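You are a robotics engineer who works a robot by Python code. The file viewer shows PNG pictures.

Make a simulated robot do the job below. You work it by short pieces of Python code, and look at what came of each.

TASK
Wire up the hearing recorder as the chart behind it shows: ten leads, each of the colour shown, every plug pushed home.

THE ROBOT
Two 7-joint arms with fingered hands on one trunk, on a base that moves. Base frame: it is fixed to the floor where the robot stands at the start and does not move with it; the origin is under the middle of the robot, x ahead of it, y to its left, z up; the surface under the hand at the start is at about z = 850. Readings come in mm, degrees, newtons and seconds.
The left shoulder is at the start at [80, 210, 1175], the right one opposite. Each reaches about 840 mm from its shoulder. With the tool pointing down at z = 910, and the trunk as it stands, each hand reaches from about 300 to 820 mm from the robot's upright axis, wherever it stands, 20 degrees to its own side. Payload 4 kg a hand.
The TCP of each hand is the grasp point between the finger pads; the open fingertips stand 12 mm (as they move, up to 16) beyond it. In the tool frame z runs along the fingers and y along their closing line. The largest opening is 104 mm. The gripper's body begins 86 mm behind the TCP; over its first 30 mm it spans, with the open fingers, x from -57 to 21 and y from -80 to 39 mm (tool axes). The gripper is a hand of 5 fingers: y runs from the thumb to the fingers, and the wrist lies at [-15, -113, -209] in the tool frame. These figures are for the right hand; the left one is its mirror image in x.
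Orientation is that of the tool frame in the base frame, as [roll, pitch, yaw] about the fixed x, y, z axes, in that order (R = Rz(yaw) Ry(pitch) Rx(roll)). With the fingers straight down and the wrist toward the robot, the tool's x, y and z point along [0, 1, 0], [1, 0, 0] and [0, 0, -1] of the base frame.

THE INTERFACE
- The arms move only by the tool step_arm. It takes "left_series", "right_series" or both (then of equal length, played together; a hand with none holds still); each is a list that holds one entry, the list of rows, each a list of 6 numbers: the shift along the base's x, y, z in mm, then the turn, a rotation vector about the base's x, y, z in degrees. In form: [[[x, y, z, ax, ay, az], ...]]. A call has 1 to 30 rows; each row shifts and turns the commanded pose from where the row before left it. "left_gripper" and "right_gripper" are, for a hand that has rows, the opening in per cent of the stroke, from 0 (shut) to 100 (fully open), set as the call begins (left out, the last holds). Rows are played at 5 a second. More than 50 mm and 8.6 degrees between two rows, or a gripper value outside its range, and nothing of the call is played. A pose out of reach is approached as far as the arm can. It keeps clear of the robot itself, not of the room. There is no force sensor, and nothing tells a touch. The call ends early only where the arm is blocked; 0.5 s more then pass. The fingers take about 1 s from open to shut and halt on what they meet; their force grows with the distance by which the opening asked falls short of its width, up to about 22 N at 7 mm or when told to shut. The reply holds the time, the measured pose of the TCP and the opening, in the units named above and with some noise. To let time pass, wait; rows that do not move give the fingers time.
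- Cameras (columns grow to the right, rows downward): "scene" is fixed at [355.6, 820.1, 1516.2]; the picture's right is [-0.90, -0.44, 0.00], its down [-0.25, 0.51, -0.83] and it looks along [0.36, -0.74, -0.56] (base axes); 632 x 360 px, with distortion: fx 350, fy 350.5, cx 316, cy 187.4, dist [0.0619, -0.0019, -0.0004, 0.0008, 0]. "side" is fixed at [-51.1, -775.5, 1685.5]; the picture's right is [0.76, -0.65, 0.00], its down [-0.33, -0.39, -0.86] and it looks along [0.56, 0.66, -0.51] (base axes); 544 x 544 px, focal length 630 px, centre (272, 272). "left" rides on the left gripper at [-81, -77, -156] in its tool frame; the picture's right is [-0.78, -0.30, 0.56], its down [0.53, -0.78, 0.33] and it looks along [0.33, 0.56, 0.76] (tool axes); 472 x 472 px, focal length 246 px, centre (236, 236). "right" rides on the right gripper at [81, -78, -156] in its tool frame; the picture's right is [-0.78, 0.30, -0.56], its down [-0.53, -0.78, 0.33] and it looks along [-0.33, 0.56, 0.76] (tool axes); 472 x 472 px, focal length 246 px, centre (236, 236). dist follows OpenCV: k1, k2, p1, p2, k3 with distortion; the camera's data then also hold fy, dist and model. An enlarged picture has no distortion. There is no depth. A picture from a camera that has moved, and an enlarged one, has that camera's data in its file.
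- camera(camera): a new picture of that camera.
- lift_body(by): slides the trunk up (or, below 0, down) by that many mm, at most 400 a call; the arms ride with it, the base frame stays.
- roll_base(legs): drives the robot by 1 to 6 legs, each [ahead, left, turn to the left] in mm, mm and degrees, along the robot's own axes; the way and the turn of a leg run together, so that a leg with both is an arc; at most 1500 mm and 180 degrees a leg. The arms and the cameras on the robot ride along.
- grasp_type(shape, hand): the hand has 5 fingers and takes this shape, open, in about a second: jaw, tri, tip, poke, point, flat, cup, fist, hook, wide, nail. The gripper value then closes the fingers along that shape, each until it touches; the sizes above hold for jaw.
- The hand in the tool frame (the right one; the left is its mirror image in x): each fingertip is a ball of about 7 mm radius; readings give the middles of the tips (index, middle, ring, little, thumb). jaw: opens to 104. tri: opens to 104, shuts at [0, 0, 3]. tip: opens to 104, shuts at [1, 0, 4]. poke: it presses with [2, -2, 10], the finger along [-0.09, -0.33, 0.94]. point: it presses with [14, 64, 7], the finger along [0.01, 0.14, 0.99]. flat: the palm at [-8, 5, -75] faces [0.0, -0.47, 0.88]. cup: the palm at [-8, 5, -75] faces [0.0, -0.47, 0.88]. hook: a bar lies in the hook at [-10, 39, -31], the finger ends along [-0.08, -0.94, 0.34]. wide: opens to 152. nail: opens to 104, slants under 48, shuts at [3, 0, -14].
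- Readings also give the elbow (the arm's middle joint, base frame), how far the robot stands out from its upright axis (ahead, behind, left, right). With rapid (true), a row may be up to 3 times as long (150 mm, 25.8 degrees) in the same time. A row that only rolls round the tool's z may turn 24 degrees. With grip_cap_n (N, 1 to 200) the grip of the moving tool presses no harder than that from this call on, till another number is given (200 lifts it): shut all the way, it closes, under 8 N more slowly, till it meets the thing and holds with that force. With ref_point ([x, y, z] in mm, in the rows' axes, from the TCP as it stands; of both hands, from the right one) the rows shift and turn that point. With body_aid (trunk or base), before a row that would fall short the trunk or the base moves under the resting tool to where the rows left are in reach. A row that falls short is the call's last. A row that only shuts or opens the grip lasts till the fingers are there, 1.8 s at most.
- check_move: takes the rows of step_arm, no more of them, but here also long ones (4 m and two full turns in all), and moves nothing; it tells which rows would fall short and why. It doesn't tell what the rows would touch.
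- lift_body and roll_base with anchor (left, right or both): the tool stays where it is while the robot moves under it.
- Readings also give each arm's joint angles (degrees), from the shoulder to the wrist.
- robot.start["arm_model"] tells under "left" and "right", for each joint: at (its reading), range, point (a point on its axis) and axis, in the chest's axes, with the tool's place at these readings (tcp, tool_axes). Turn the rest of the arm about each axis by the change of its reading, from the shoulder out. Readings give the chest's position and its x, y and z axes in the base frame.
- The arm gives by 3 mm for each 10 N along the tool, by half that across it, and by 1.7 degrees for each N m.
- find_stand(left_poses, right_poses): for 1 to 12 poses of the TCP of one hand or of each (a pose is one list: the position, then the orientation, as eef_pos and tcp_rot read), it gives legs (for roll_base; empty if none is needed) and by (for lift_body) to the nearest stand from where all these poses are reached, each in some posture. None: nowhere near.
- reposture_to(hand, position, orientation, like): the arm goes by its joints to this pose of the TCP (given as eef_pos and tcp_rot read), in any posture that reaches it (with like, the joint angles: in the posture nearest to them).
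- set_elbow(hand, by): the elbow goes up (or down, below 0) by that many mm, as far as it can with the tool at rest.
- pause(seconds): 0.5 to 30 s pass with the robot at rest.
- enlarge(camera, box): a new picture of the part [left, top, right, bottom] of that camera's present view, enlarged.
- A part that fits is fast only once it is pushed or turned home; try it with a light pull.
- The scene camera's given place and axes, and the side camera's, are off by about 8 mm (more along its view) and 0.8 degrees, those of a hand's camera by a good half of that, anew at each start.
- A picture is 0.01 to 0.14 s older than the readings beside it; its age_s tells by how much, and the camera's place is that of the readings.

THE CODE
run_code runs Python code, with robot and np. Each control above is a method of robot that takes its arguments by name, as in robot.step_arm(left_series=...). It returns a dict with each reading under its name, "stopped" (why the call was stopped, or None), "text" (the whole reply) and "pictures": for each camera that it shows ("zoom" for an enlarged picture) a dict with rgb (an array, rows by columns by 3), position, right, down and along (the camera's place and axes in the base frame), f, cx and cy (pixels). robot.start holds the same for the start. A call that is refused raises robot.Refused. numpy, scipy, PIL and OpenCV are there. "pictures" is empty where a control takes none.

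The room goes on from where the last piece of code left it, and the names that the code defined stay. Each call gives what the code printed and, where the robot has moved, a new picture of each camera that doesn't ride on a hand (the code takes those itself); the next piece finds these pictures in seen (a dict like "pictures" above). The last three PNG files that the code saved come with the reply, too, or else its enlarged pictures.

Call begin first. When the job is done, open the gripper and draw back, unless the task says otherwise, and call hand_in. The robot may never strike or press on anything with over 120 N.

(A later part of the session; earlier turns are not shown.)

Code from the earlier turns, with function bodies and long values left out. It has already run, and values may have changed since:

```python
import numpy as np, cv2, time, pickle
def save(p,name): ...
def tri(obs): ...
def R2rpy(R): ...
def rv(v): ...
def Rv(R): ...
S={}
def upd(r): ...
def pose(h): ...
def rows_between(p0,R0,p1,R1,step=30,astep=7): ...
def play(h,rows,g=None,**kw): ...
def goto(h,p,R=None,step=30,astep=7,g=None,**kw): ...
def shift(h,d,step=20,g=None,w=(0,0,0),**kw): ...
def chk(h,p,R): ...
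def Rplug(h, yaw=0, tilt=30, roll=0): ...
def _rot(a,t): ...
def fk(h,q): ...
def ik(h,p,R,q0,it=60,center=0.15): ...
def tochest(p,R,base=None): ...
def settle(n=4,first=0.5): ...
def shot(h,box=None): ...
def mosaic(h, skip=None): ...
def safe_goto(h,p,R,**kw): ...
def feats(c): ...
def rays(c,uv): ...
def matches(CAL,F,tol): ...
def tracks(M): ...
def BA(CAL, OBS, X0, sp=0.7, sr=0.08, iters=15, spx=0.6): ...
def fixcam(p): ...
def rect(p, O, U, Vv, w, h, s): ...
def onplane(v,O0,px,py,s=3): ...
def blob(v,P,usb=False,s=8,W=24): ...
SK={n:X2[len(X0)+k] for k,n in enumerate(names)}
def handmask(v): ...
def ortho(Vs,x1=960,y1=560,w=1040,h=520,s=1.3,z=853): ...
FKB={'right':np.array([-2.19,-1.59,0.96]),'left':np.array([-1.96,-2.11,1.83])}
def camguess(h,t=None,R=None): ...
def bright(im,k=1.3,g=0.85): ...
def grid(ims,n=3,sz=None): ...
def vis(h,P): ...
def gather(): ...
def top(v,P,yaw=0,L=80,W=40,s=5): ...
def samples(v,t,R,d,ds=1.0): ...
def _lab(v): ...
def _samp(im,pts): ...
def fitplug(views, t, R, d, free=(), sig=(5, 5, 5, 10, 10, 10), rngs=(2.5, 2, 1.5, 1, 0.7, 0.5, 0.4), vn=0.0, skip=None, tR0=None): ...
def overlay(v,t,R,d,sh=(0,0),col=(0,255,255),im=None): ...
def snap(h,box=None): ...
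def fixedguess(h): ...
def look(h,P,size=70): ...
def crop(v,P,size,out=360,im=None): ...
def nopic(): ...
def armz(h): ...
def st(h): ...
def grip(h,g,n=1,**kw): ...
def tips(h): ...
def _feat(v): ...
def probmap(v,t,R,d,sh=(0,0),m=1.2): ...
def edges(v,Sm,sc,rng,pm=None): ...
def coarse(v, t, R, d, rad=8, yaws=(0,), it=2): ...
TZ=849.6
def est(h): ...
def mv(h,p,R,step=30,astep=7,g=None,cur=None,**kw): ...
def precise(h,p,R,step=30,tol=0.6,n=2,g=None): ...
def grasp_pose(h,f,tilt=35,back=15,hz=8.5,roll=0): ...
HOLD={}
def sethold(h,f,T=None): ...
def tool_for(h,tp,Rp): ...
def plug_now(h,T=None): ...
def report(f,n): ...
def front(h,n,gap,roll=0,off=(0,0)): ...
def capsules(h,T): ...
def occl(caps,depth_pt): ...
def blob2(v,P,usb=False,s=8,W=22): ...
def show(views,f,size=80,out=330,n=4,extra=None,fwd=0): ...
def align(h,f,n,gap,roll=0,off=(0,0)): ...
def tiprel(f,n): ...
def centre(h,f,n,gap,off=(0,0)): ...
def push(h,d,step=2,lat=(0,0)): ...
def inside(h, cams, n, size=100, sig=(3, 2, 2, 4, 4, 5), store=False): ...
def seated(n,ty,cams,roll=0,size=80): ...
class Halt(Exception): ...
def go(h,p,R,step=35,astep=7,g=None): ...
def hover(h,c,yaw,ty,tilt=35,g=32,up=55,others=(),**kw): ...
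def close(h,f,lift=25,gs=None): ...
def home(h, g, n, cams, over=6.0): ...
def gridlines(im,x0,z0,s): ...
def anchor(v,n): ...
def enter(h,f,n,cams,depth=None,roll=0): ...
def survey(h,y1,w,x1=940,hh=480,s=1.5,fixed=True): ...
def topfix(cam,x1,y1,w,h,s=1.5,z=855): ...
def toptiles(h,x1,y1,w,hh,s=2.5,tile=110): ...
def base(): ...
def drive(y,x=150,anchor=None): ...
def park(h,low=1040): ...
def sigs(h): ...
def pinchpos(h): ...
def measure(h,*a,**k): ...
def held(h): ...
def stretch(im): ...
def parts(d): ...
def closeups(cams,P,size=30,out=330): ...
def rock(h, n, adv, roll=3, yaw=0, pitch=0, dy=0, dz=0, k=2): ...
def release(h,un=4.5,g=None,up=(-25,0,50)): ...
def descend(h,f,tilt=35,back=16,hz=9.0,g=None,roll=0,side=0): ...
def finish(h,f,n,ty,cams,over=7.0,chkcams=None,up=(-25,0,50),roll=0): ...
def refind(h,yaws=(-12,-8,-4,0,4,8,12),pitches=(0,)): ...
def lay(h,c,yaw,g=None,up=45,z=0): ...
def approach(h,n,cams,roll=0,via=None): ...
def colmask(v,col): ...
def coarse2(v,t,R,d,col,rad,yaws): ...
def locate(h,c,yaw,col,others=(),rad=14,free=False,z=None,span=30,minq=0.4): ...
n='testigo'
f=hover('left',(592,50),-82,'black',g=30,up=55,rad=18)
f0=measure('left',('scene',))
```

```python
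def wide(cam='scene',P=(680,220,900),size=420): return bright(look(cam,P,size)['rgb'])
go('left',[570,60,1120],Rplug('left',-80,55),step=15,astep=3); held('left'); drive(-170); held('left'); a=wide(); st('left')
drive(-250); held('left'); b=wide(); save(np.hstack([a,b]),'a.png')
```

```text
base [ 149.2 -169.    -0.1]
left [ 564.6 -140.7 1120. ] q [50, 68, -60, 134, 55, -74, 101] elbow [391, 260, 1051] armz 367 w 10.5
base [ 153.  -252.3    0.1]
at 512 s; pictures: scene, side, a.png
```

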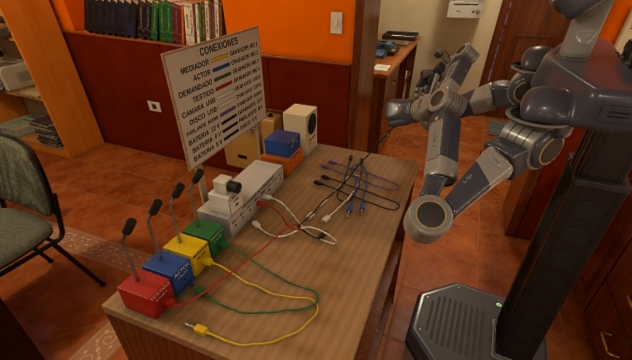

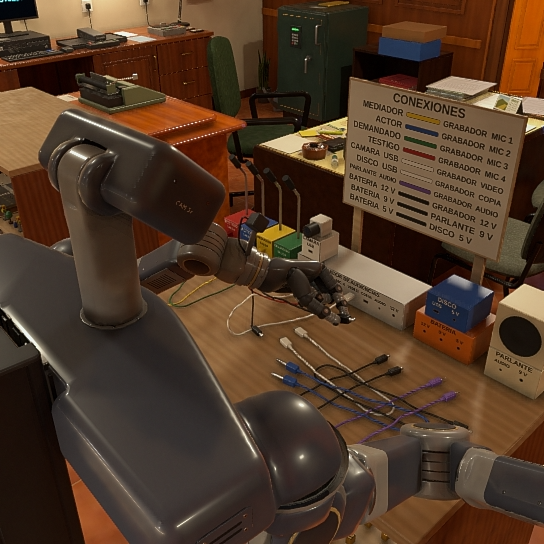

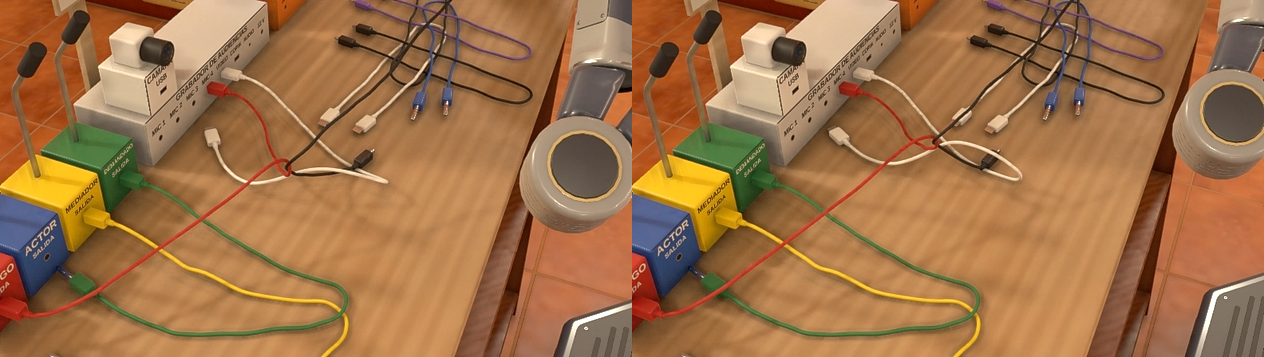

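```python
ims=[]
for k in range(3):
    shift('left',[-10,-15,30],step=8); upd(robot.pause(seconds=0.5)); held('left'); print(pose('left')[0],tips('left'),S['left_gripper_width'])
    P=np.array([700,130,930.]); ims.append(crop(look('scene',P,260),P,260,400))
save(grid(ims),'a.png')
```

```text
[ 556.  -235.2 1149.3] (array([-1.1, 11.2,  3.4]), array([  0.2, -11.9,   2.4])) 10.0
[ 547.6 -250.4 1180.2] (array([-0.4, 11. ,  3.5]), array([ -1.4, -11.9,   2.7])) 9.8
[ 537.3 -265.2 1210. ] (array([-0.9, 10. ,  4.3]), array([ -0.3, -11.9,   2.8])) 10.3
at 520 s; pictures: scene, side, a.png
```

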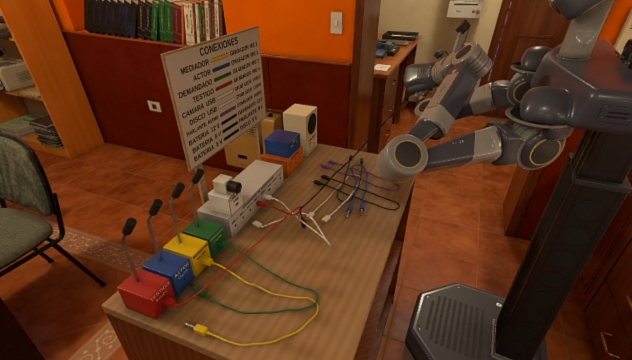

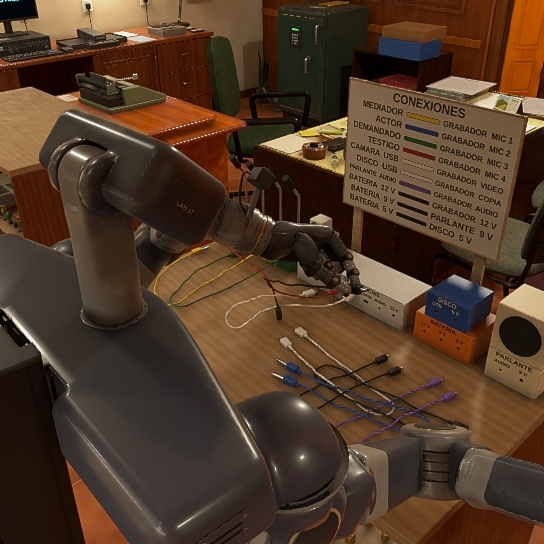

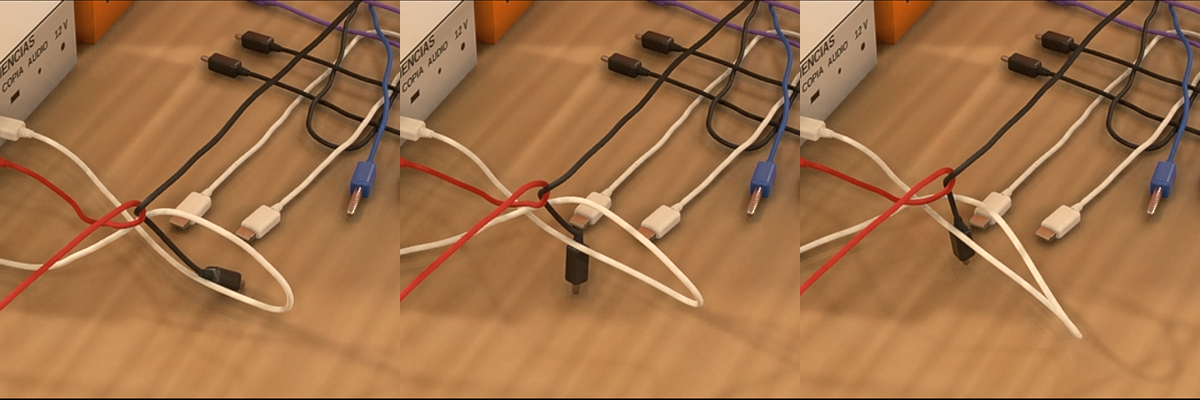

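```python
sc_=fixedguess('scene'); sd_=fixedguess('side')
Pe,e=tri([(sc_,(301,210)),(sd_,(274,283))]); print(Pe,e)
def two(P,size=130,out=450): return grid([crop(look(k,P,size),P,size,out) for k in('scene','side')])
save(two(Pe+[0,0,-20]),'a.png')
```

```text
[733.73 138.64 942.94] [5.24, 5.24]
at 520 s; pictures: a.png
```

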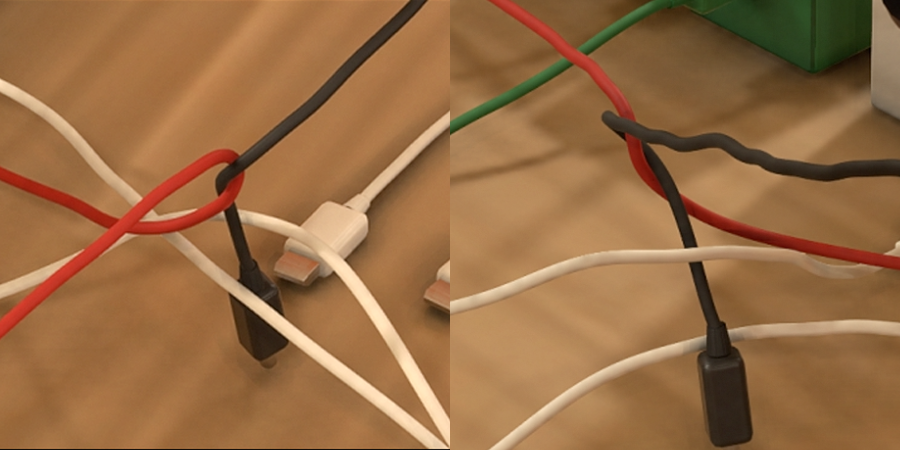

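```python
for k in range(3):
    drive(base()[1]+100); upd(robot.lift_body(by=88)); held('left'); print(pose('left')[0],np.linalg.norm(pose('left')[0]-Pe))
save(two(np.array([700,170,950.]),260,400),'a.png')
```

```text
base [ 144.6 -150.5   -0.1]
[ 534.5 -165.3 1296.6] 507.0962834455376
base [154.3 -49.9  -0.1]
[ 540.4  -62.9 1385.3] 523.1416966615993
base [150.7  52.8  -0.1]
[ 535.6   37.8 1473.9] 575.6245341932155
at 533 s; pictures: scene, side, a.png
```

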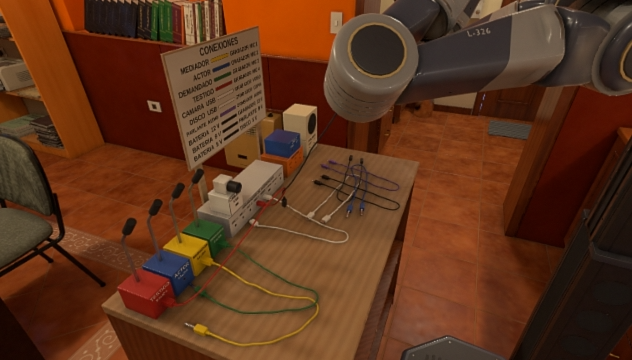

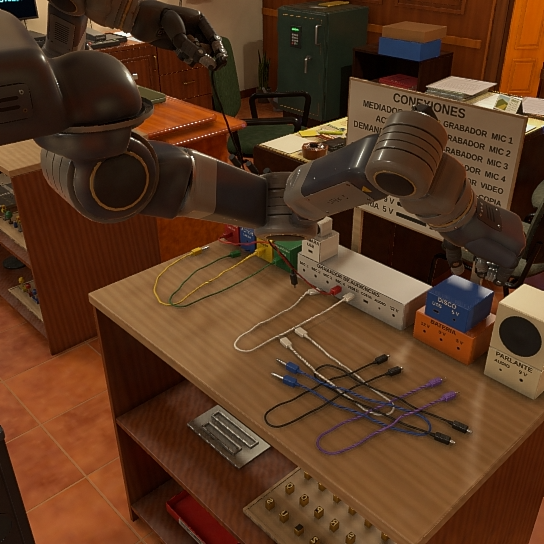

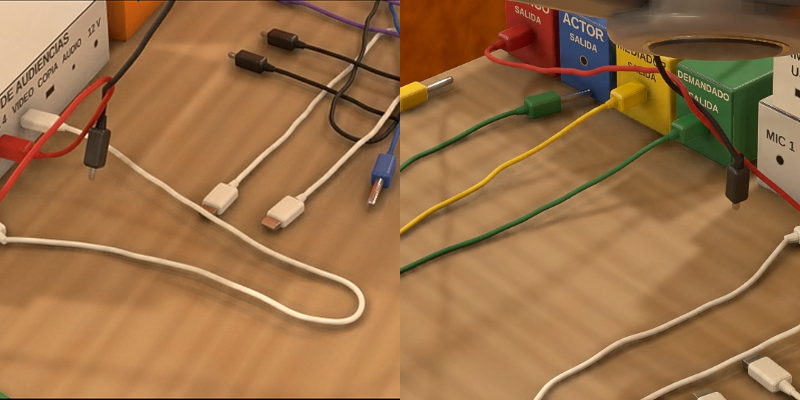

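```python
ims=[]; P=np.array([730,190,990.])
for k in range(3):
    shift('left',[-12,0,28],step=6); upd(robot.pause(seconds=0.5)); held('left'); print(pose('left')[0],tips('left'),S['left_gripper_width'])
    ims.append(crop(look('scene',P,260),P,260,360))
save(grid(ims),'a.png'); st('left')
```

```text
[ 522.4   36.9 1501.2] (array([-0.9,  9.9,  3.9]), array([ -2.1, -13. ,   3.3])) 9.5
[ 509.6   38.3 1531. ] (array([-0.9,  9.9,  3.9]), array([ -0.5, -11.8,   3.6])) 9.0
[ 498.4   38.8 1558.5] (array([-0.9,  9.9,  3.9]), array([  0. , -13.4,   3.3])) 9.8
left [ 498.4   38.8 1558.5] q [30, 106, -30, 119, 81, -98, 121] elbow [476, 414, 1502] armz 652 w 9.8
at 543 s; pictures: scene, side, a.png
```

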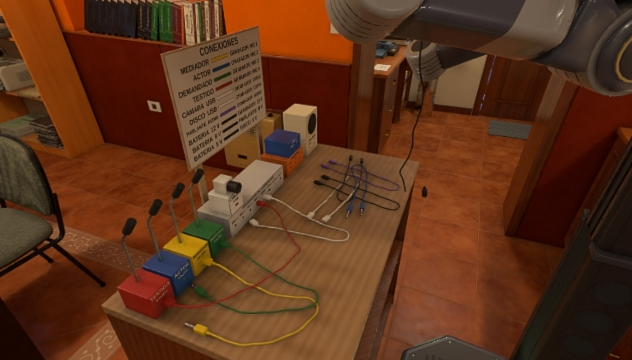

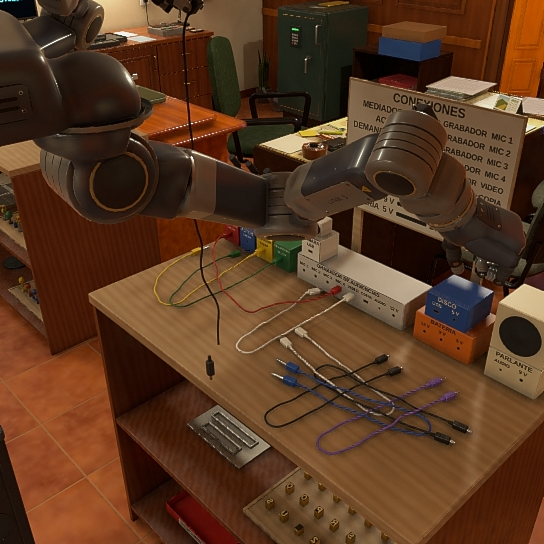

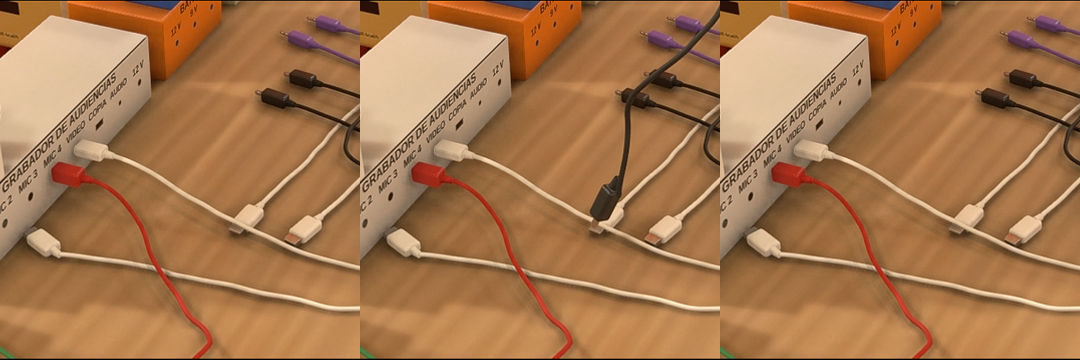

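```python
shift('left',[60,0,0],step=3); upd(robot.pause(seconds=20)); held('left')
ims=[]; P=np.array([555,60,930.])
for k in range(4):
    upd(robot.pause(seconds=0.5)); ims.append(crop(look('side',P,300),P,300,280))
save(grid(ims,4),'a.png'); st('left')
```

```text
left [ 558.9   38.5 1559.6] q [30, 101, -36, 113, 75, -92, 111] elbow [481, 418, 1478] armz 628 w 9.7
at 573 s; pictures: scene, side, a.png
```

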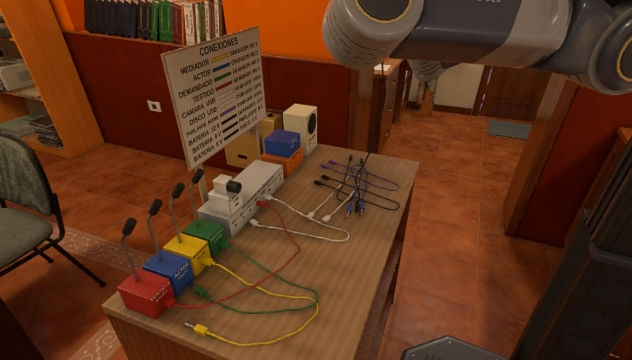

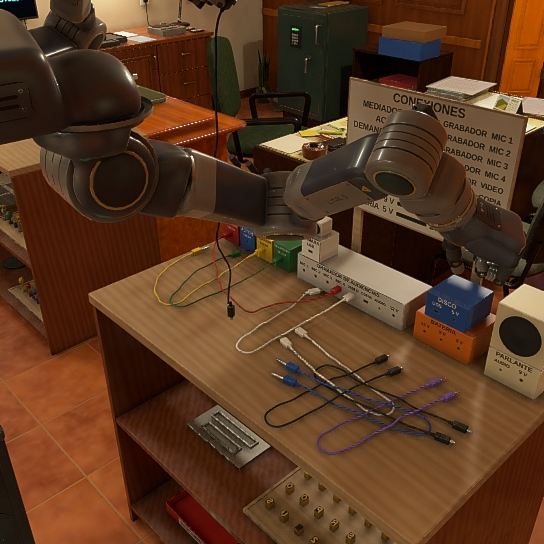

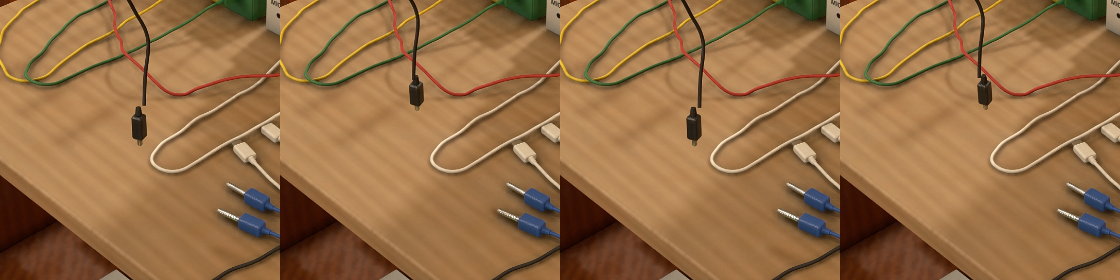

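```python
Pk,e=tri([(sc_,(349,214)),(sd_,(231,318))]); print(Pk,e)
upd(robot.lift_body(by=float(-(Pk[2]-TZ)-5))); upd(robot.pause(seconds=1))
shift('left',[0,60,-60],step=8); upd(robot.pause(seconds=0.5)); held('left'); print(pose('left')[0])
P=np.array([555,100,880.]); save(two(P,300,400),'a.png')
```

```text
[595.05 102.76 938.97] [6.28, 6.28]
[ 557.6   98.1 1403.5]
at 582 s; pictures: scene, side, a.png
```

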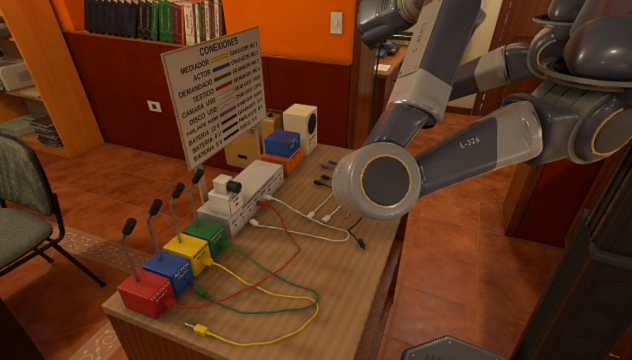

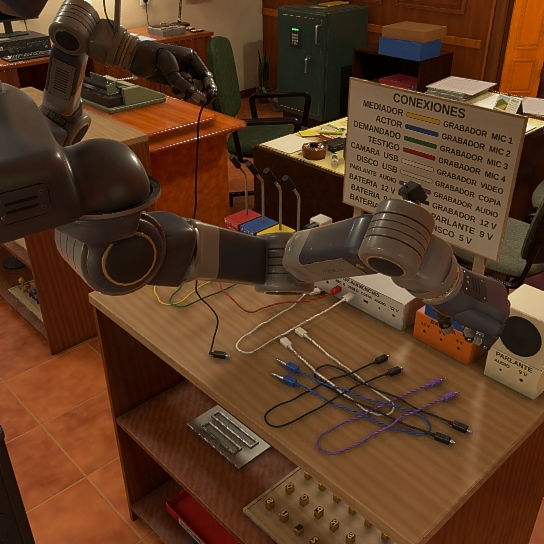

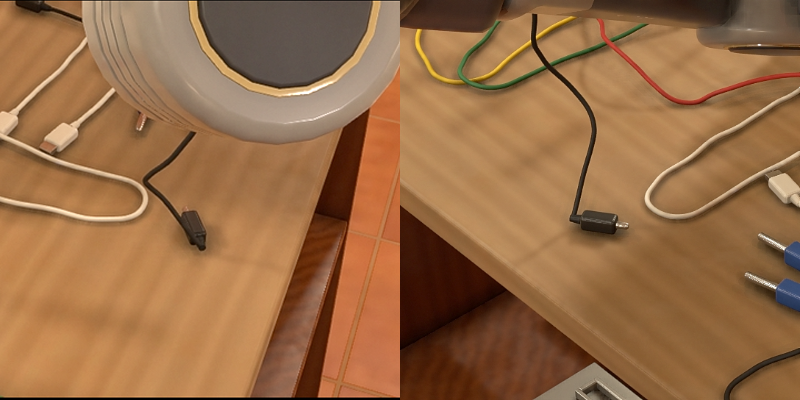

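```python
print(S['trunk travel left (down, up)'],S['chest position'])
dz=1174.3-S['chest position'][2]
for k in range(3):
    shift('left',[-3,85,-15],step=15); upd(robot.lift_body(by=float(dz/3)))
held('left'); st('left'); a=two(np.array([540,280,900.]),400,330)
go('left',[520,330,1080],Rplug('left',-85,45),step=12); go('left',[515,170,930],Rplug('left',-88,35),step=12); held('left'); upd(robot.pause(seconds=0.5))
save(np.hstack([a,two(np.array([540,280,880.]),400,330)]),'a.png'); st('left')
```

```text
[-717.0, 123.0] [153.2, 50.8, 1343.4]
left [ 548.8  353.4 1190.5] q [74, 63, -22, 106, 98, -100, 50] elbow [295, 512, 1019] armz 999 w 10.0
left [515.7 171.  930.4] q [83, -8, -66, 136, 31, -98, 9] elbow [203, 209, 880] armz 999 w 10.4
at 599 s; pictures: scene, side, a.png
```

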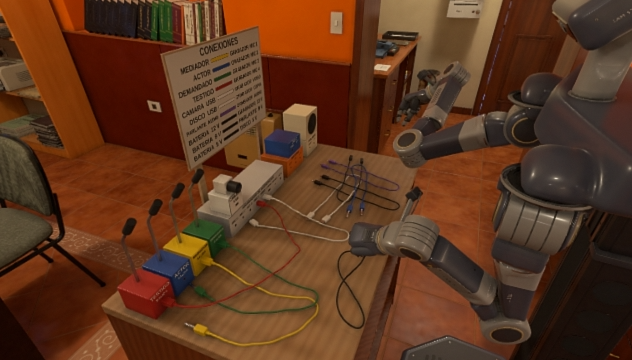

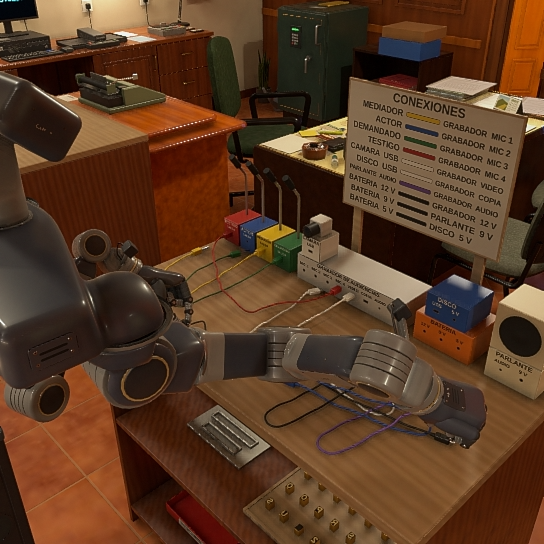

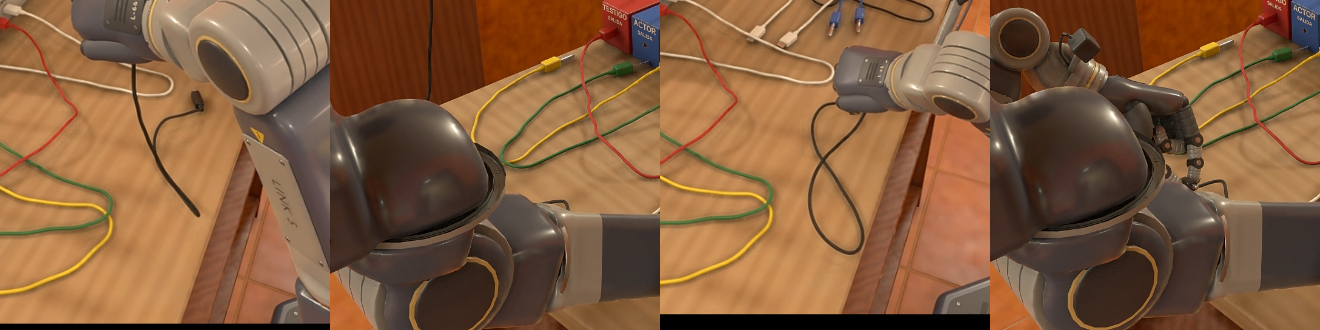

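```python
refind('left',yaws=(-10,-5,0,5,10),pitches=(-8,0,8)); go('left',[525,50,915],Rplug('left',-88,35),step=12); st('left'); lay('left',(525,35),-88,up=60)
go('left',[640,250,1030],Rplug('left',-60,30)); upd(robot.set_elbow(hand='left',by=150)); go('left',[720,400,1040],Rplug('left',-20,35)); st('left')
save(topfix('scene',930,550,620,470,1.3),'b.png')
```

```text
refind [0.42 0.21 2.5 ] [-1.06 -9.15  1.27] [0.49]
left [526.3  49.3 915.7] q [68, -21, -83, 130, 1, -82, 20] elbow [165, 167, 892] armz 999 w 10.5
Traceback (most recent call last):
  File "code83", line 3, in <module>
    go('left',[640,250,1030],Rplug('left',-60,30)); upd(robot.set_elbow(hand='left',by=150)); go('left',[720,400,1040],Rplug('left',-20,35)); st('left')
    ~~^^^^^^^^^^^^^^^^^^^^^^^^^^^^^^^^^^^^^^^^^^^^
Halt: not in reach: left hand would fall short: row 2, 3 (row 2: joint 1, 2 at its end (1 is at the shoulder); short by 33.0 mm and 3.0 degrees; another posture of the arm reaches the last pose; with body_aid the robot looks for a place from which the rows are in reach)
left fingertips at the last pose, as now bent (base frame): [[658.0, 259.0, 1026.0], [620.0, 276.0, 1065.0], [609.0, 290.0, 1065.0], [601.0, 300.0, 1065.0], [622.0, 239.0, 1027.0]]
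at 608 s; pictures: scene, side, 1319_zoom.png, 1322_zoom.png, 1325_zoom.png
```

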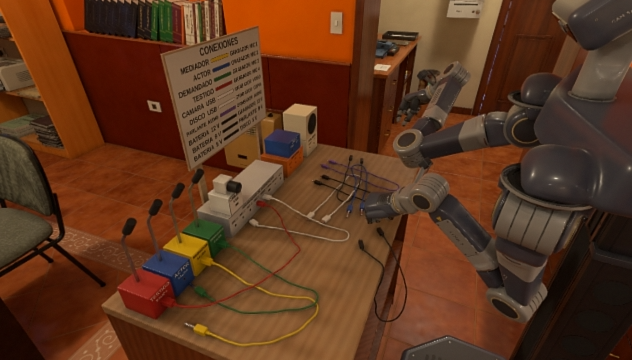

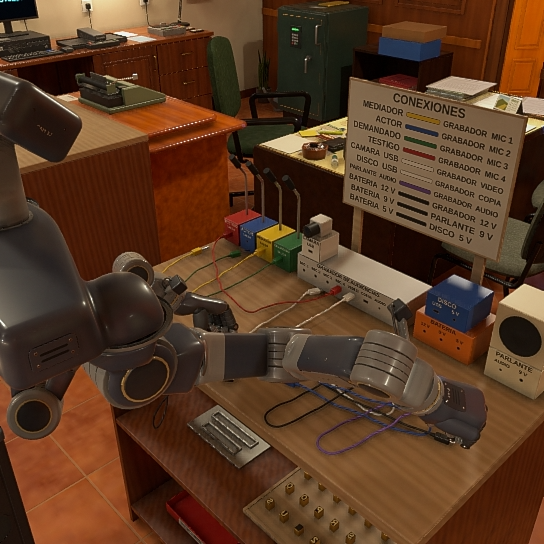

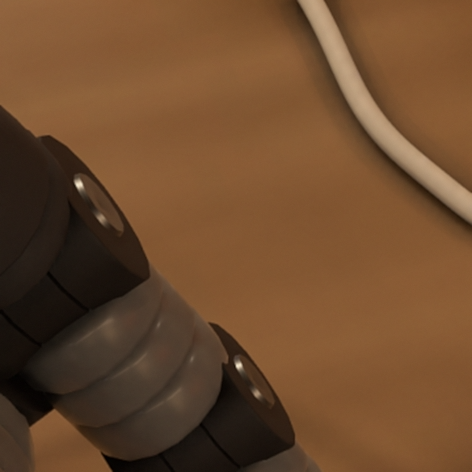

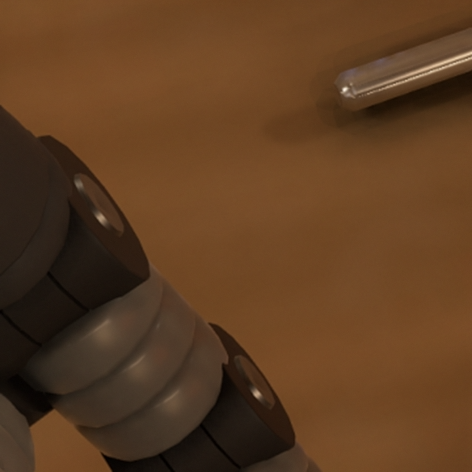

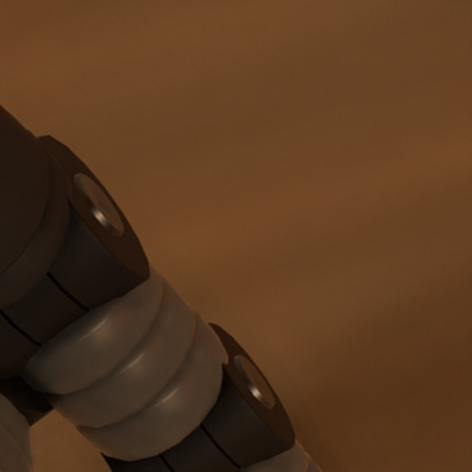

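```python
nopic(); a=topfix('scene',650,400,460,260,1.5); upd(robot.pause(seconds=0.5)); b=topfix('scene',650,400,460,260,1.5); save(np.vstack([a,b]),'a.png'); st('left')
```

```text
left [525.7  40.9 922.1] q [75, -23, -99, 129, -12, -86, 20] elbow [180, 157, 894] armz 999 w 25.7
at 609 s; pictures: scene, side, a.png
```

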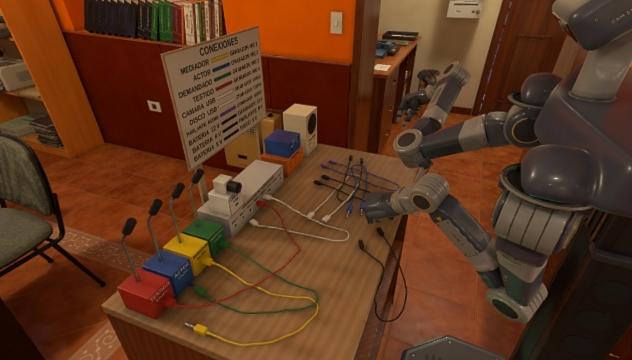

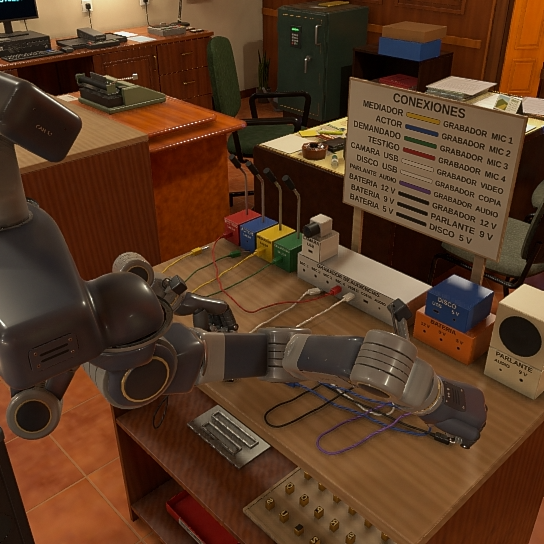

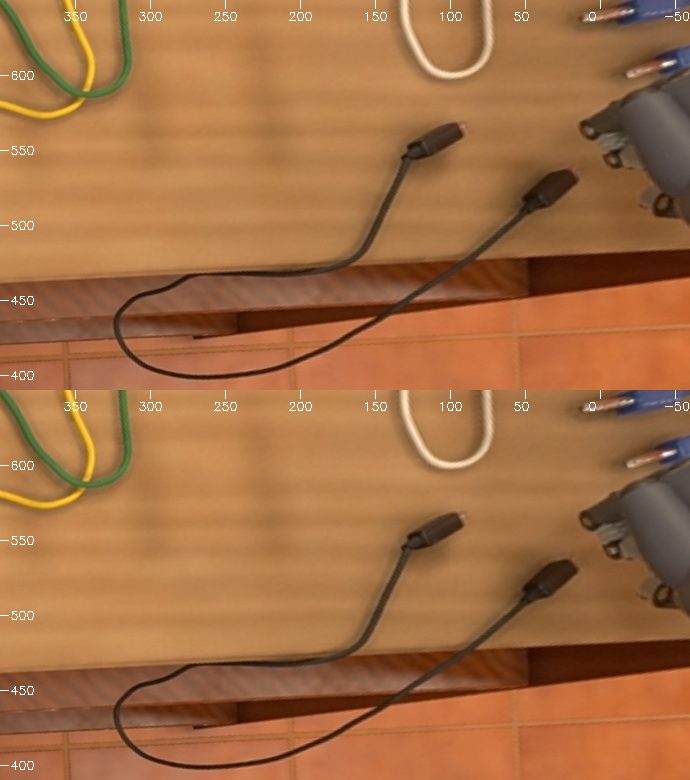

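```python
def patch(P): 
    v=look('scene',P,90); return rect(v,np.array(P)+[35,35,0],[0,-1,0],[-1,0,0],350,350,5)
PA,PB=np.array([555,110,856.]),np.array([525,33,856.]); A0=[patch(PA),patch(PB)]
upd(robot.pause(seconds=4)); A1=[patch(PA),patch(PB)]
for a,b in zip(A0,A1):
    ga,gb=[cv2.cvtColor(i,cv2.COLOR_RGB2GRAY).astype(np.float32) for i in(a,b)]; print(np.array(cv2.phaseCorrelate(ga,gb,cv2.createHanningWindow((350,350),cv2.CV_32F))[0])/5)
save(grid(A0+A1,4,220),'a.png')
```

```text
[-0.    0.01]
[0. 0.]
at 613 s; pictures: scene, side, a.png
```

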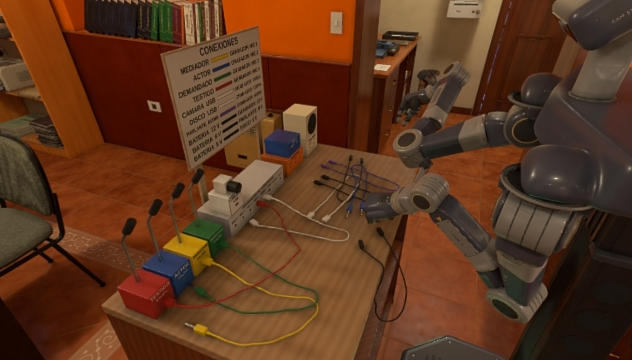

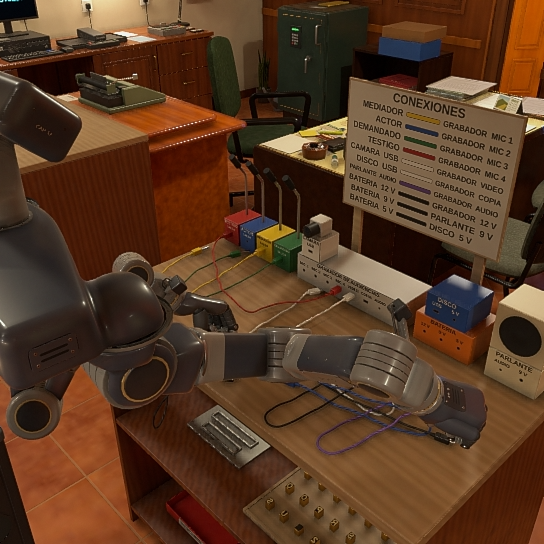

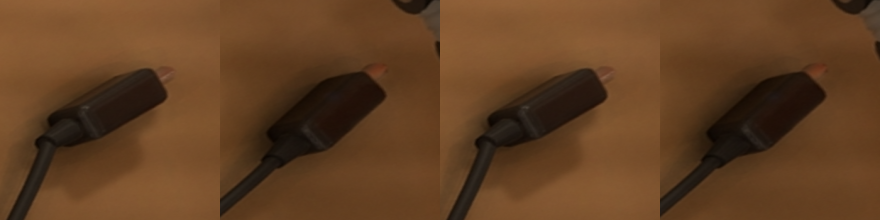

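```python
nopic(); go('left',[530,60,1060],Rplug('left',-85,35)); st('left')
upd(robot.reposture_to(hand='left',position=[650,330,1080],orientation=[float(a) for a in R2rpy(Rplug('left',-40,30))],like=[62,80,-70,105,50,-80,90])); st('left')
go('left',[760,230,1010],Rplug('left',-20,35))
save(topfix('scene',930,550,620,470,1.3),'a.png')
```

```text
left [ 529.1   61.9 1059.4] q [103, -62, -123, 134, -38, -110, -2] elbow [269, 2, 1025] armz 999 w 25.7
Traceback (most recent call last):
  File "code86", line 3, in <module>
    upd(robot.reposture_to(hand='left',position=[650,330,1080],orientation=[float(a) for a in R2rpy(Rplug('left',-40,30))],like=[62,80,-70,105,50,-80,90])); st('left')
        ~~~~~~~~~~~~~~~~~~^^^^^^^^^^^^^^^^^^^^^^^^^^^^^^^^^^^^^^^^^^^^^^^^^^^^^^^^^^^^^^^^^^^^^^^^^^^^^^^^^^^^^^^^^^^^^^^^^^^^^^^^^^^^^^^^^^^^^^^^^^^^^^^^
Refused: it found no way there; nothing moved
at 614 s; pictures: scene, side, a.png
```

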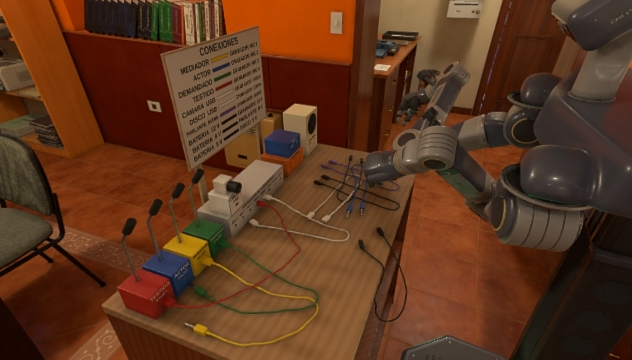

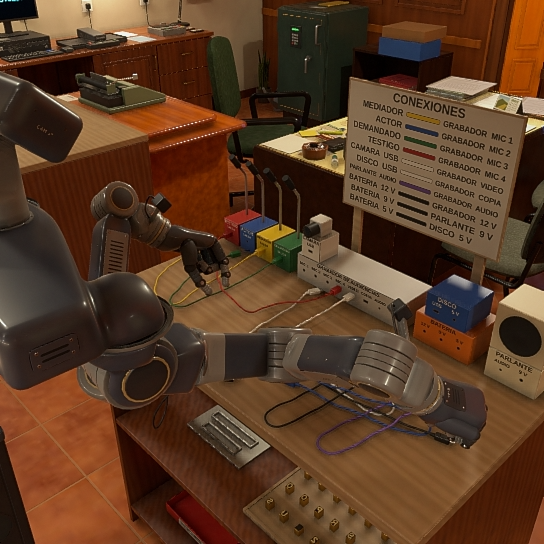

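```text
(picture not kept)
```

```python
def fkw(h,q):
    t,R,P,A=fk(h,q); c=np.array(S['chest position']); C=np.array(S['chest axes']).T; return c+C@t-FKB[h],C@R,P@C.T+c
q0=np.array(S['left_joint angles']); q1=np.array([62,80,-70,105,50,-80,90.])
for s in np.linspace(0,1,7):
    q=q0+(q1-q0)*s; t,R,P=fkw('left',q); print(np.round(q),t,'elbow',P[3],'wrist',P[5])
```

```text
[ 103.  -62. -123.  134.  -38. -110.   -2.] [ 529.71   61.98 1060.29] elbow [ 270.31   -0.3  1023.99] wrist [ 402.04  180.74 1224.76]
[  96.  -39. -114.  130.  -23. -105.   13.] [519.69  54.78 955.4 ] elbow [229.96  76.16 933.5 ] wrist [ 422.65  154.97 1150.52]
[  89.  -15. -105.  125.   -8. -100.   28.] [511.99  97.53 862.58] elbow [209.16 186.39 881.93] wrist [ 436.31  170.59 1078.38]
[ 82.   9. -96. 120.   6. -95.  44.] [527.   180.08 811.09] elbow [216.3  308.65 877.37] wrist [ 456.17  222.3  1036.89]
[ 76.  33. -88. 115.  21. -90.  59.] [575.47 272.13 823.2 ] elbow [250.27 418.76 920.43] wrist [ 488.76  286.61 1047.31]
[ 69.  56. -79. 110.  35. -85.  75.] [648.81 333.63 907.25] elbow [ 300.77  495.68 1004.16] wrist [ 526.99  331.59 1115.24]
[ 62.  80. -70. 105.  50. -80.  90.] [ 716.9   329.1  1052.84] elbow [ 351.08  526.39 1115.23] wrist [ 550.52  331.21 1227.34]
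at 614 s; pictures: none, as the robot has not moved
```

```python
nopic(); upd(robot.lift_body(by=220))
for s in np.linspace(0,1,7)[1:]:
    q=q0+(q1-q0)*s; t,R,P=fkw('left',q)
    upd(robot.reposture_to(hand='left',position=[float(a) for a in t],orientation=[float(a) for a in R2rpy(R)],like=[float(a) for a in q])); st('left')
upd(robot.lift_body(by=float(1174.3-S['chest position'][2])))
go('left',[790,170,1010],Rplug('left',-20,35)); st('left')
save(topfix('scene',930,550,620,470,1.3),'a.png')
```

```text
left [ 520.2   56.1 1174.9] q [90, -51, -103, 129, -31, -99, 1] elbow [213, 31, 1202] armz 518 w 25.7
left [ 511.4   98.7 1084.8] q [86, -17, -101, 125, -10, -100, 26] elbow [202, 175, 1104] armz 439 w 25.7
left [ 526.1  181.1 1032.2] q [82, 10, -97, 120, 7, -95, 44] elbow [218, 312, 1098] armz 381 w 25.7
left [ 576.2  274.2 1042. ] q [75, 29, -85, 114, 19, -91, 56] elbow [249, 408, 1132] armz 379 w 25.7
left [ 648.8  334.8 1125.3] q [69, 56, -79, 110, 35, -85, 74] elbow [299, 500, 1223] armz 430 w 25.7
left [ 716.8  330.9 1273.1] q [60, 76, -67, 105, 47, -83, 87] elbow [357, 523, 1316] armz 514 w 25.7
left [ 790.8  168.8 1009.7] q [19, 77, -75, 83, 24, -101, 132] elbow [498, 370, 1104] armz 254 w 25.7
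at 633 s; pictures: scene, side, a.png
```

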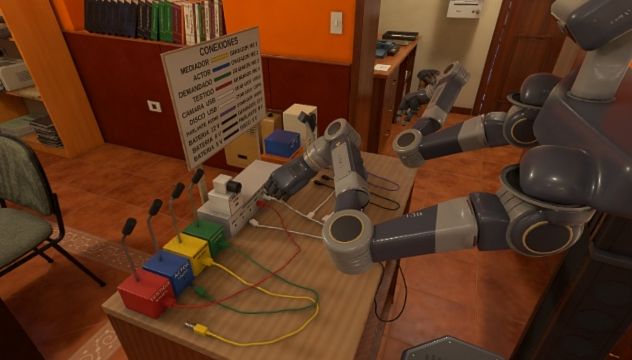

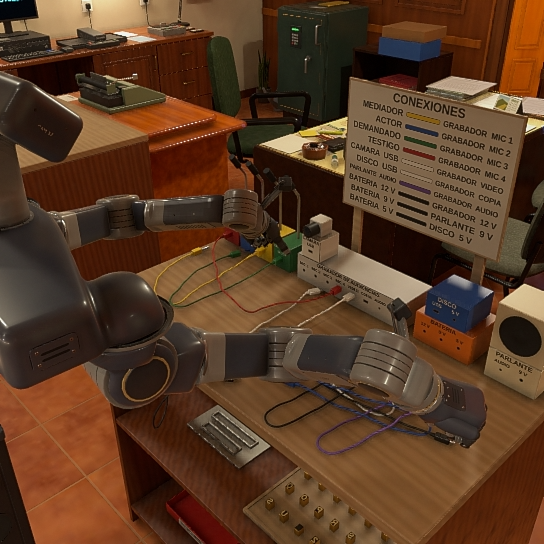

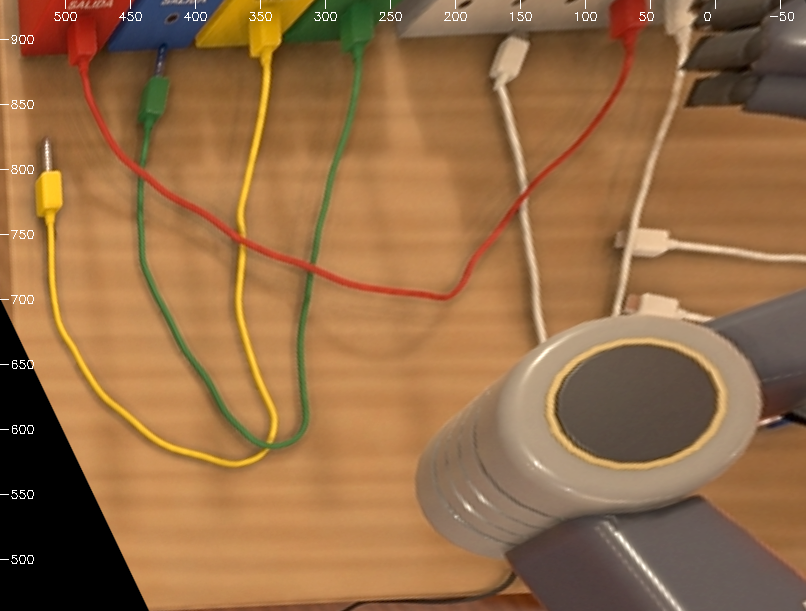

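```python
nopic(); drive(-100)
f=hover('left',(885,157),-30,'white',g=28,up=60); st('left'); save(show(f['views'],f,100,330),'a.png')
```

```text
base [ 146.6 -105.3    0.2]
plug [884.51 158.17 854.68] rpy [  0.09   0.07 -20.39] inl [0.85] coarse 0.84
left [864.6 138.  918.4] q [34, 69, -79, 70, 24, -66, 113] elbow [449, 278, 1064] armz 214 w 27.4
at 638 s; pictures: scene, side, a.png
```

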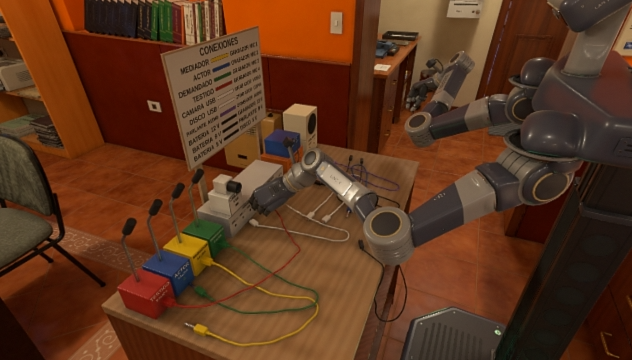

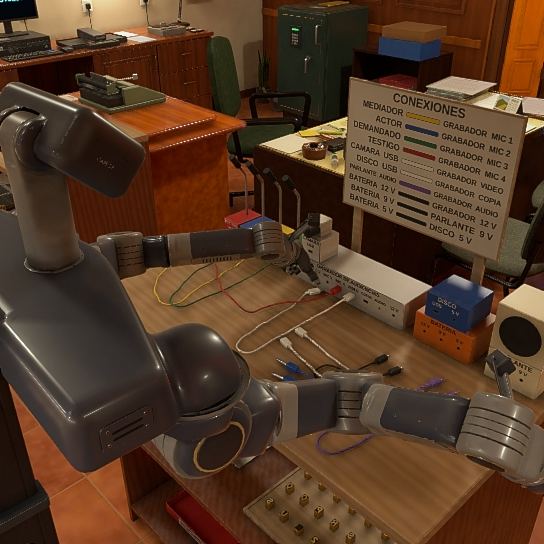

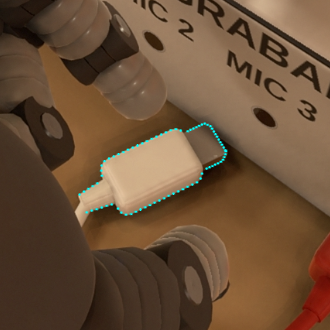

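```python
descend('left',f,hz=8.6,back=15); grip('left',20); grip('left',5,4,grip_cap_n=7); sethold('left',f,est('left')); shift('left',[0,0,4],step=4)
t,R=est('left'); mv('left',t+[-48,-14,0],rv([0,0,15])@R,step=6,astep=2); shift('left',[0,0,-3]); grip('left',28,3,grip_cap_n=200); HOLD.pop('left'); shift('left',[-8,-20,50],step=10); upd(robot.pause(seconds=0.5))
fw=locate('left',(836,144),-8,'white'); a=show(fw['views'],fw,110,300)
go('left',[770,250,960],Rplug('left',-5,35)); drive(30)
f=hover('left',(783,513),3,'yellow',g=30); save(np.hstack([a,show(f['views'],f,110,300)]),'a.png')
```

```text
down err [-0.43 -0.24 -1.31]
plug [840.32 146.32 854.72] rpy [  0.11   0.1  -15.34] inl [0.88] coarse 0.78
base [152.3  33.7  -0.4]
plug [779.02 513.53 857.1 ] rpy [-0.47  0.13  2.96] inl [0.7] coarse 0.76
at 658 s; pictures: scene, side, a.png
```

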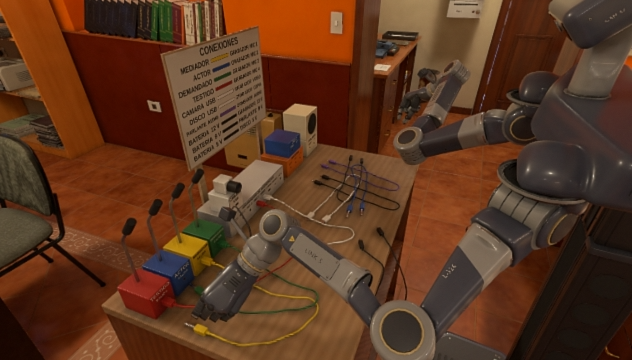

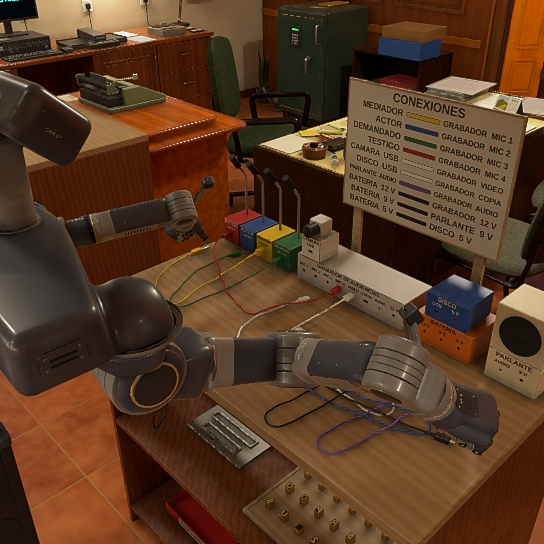

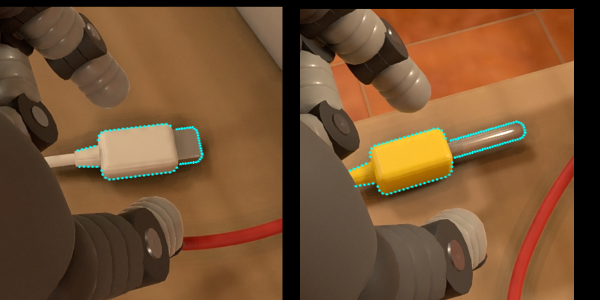

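```python
nopic(); descend('left',f,hz=9.4); close('left',f,55); f0=refind('left',yaws=(-4,0,4)); print(pinchpos('left'))
go('left',[770,480,950],Rplug('left',-5,35),step=18); go('left',[785,340,945],Rplug('left',-10,35),step=18); held('left'); drive(-70); held('left')
n='mic1'; CAMS=('side','scene'); f=approach('left',n,CAMS); save(show(f['views'],f,70,280,extra=SK[n],fwd=8),'a.png')
```

```text
down err [-0.11  0.86 -0.85]
width 15.9 12.4 [-1.2 12.2  2.8] [ -1.3 -12.3   1.9]
refind [1.24 0.61 0.15] [-1.06 -0.25  2.67] [0.72]
[-16.9   -1.08   2.76]
base [153.7 -72.4   0.4]
refind [-0.73 -1.74 -0.11] [-0.02  0.43 -5.13] [0.66]
moved in hand [ 0.1   0.32 -0.69] [-0.3  -0.49 -0.29] inl [0.66, 0.16, 0.31] sd [0.14 0.1  0.13 1.83 0.22 0.15] anch [[-0.2, 0.3], None, None]
  tip rel [-8.25 -1.54  0.84] face rel [-37.85  -1.42   0.51] rpy rel [-0.04 -0.64 -0.23]
  pinch in plug [-16.24  -1.22   3.57]
moved in hand [ 0.04  0.06 -0.12] [-0.16  0.03 -0.03] inl [0.61, 0.14, 0.28] sd [0.16 0.11 0.13 1.87 0.23 0.17] anch [[-0.4, -0.2], None, None]
  tip rel [-4.66  0.19  0.32] face rel [-34.26   0.32   0.27] rpy rel [-0.34 -0.09 -0.24]
  pinch in plug [-16.28  -1.3    3.67]
left [852.6 213.3 886.3] q [20, 68, -76, 54, 13, -88, 140] elbow [482, 254, 1052] armz 195 w 12.4
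at 676 s; pictures: scene, side, a.png
```

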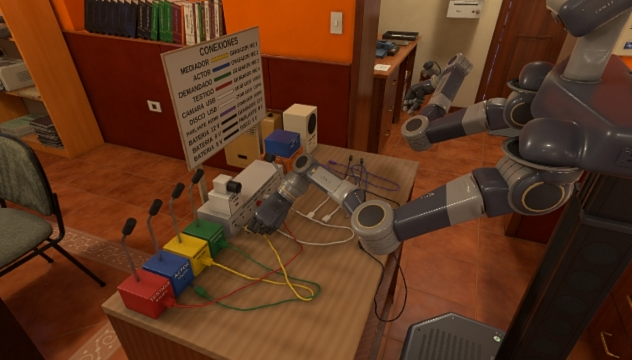

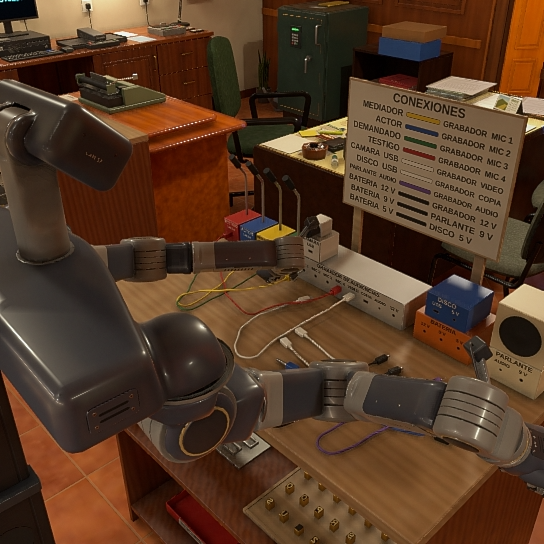

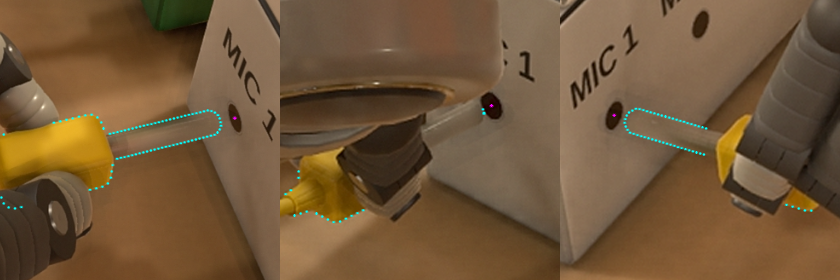

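```python
s=finish('left',f,n,'jack',('scene',),chkcams=('left','side','scene'),up=(-45,0,50))
park('left'); save(topfix('scene',940,520,620,420,1.3),'b.png')
```

```text
moved in hand [-1.46  1.19  0.93] [-0.48 -0.49  6.54] inl [0.6, 0.06] w 12.5 hand says face [-28.75   2.52  -0.88]
  tip rel [-0.82  7.25 -0.01] face rel [-30.21   3.7    0.05] rpy rel [-0.81  0.11  6.87]
Traceback (most recent call last):
  File "code92", line 2, in <module>
    s=finish('left',f,n,'jack',('scene',),chkcams=('left','side','scene'),up=(-45,0,50))
Halt: did not enter
at 679 s; pictures: scene, side, a.png
```

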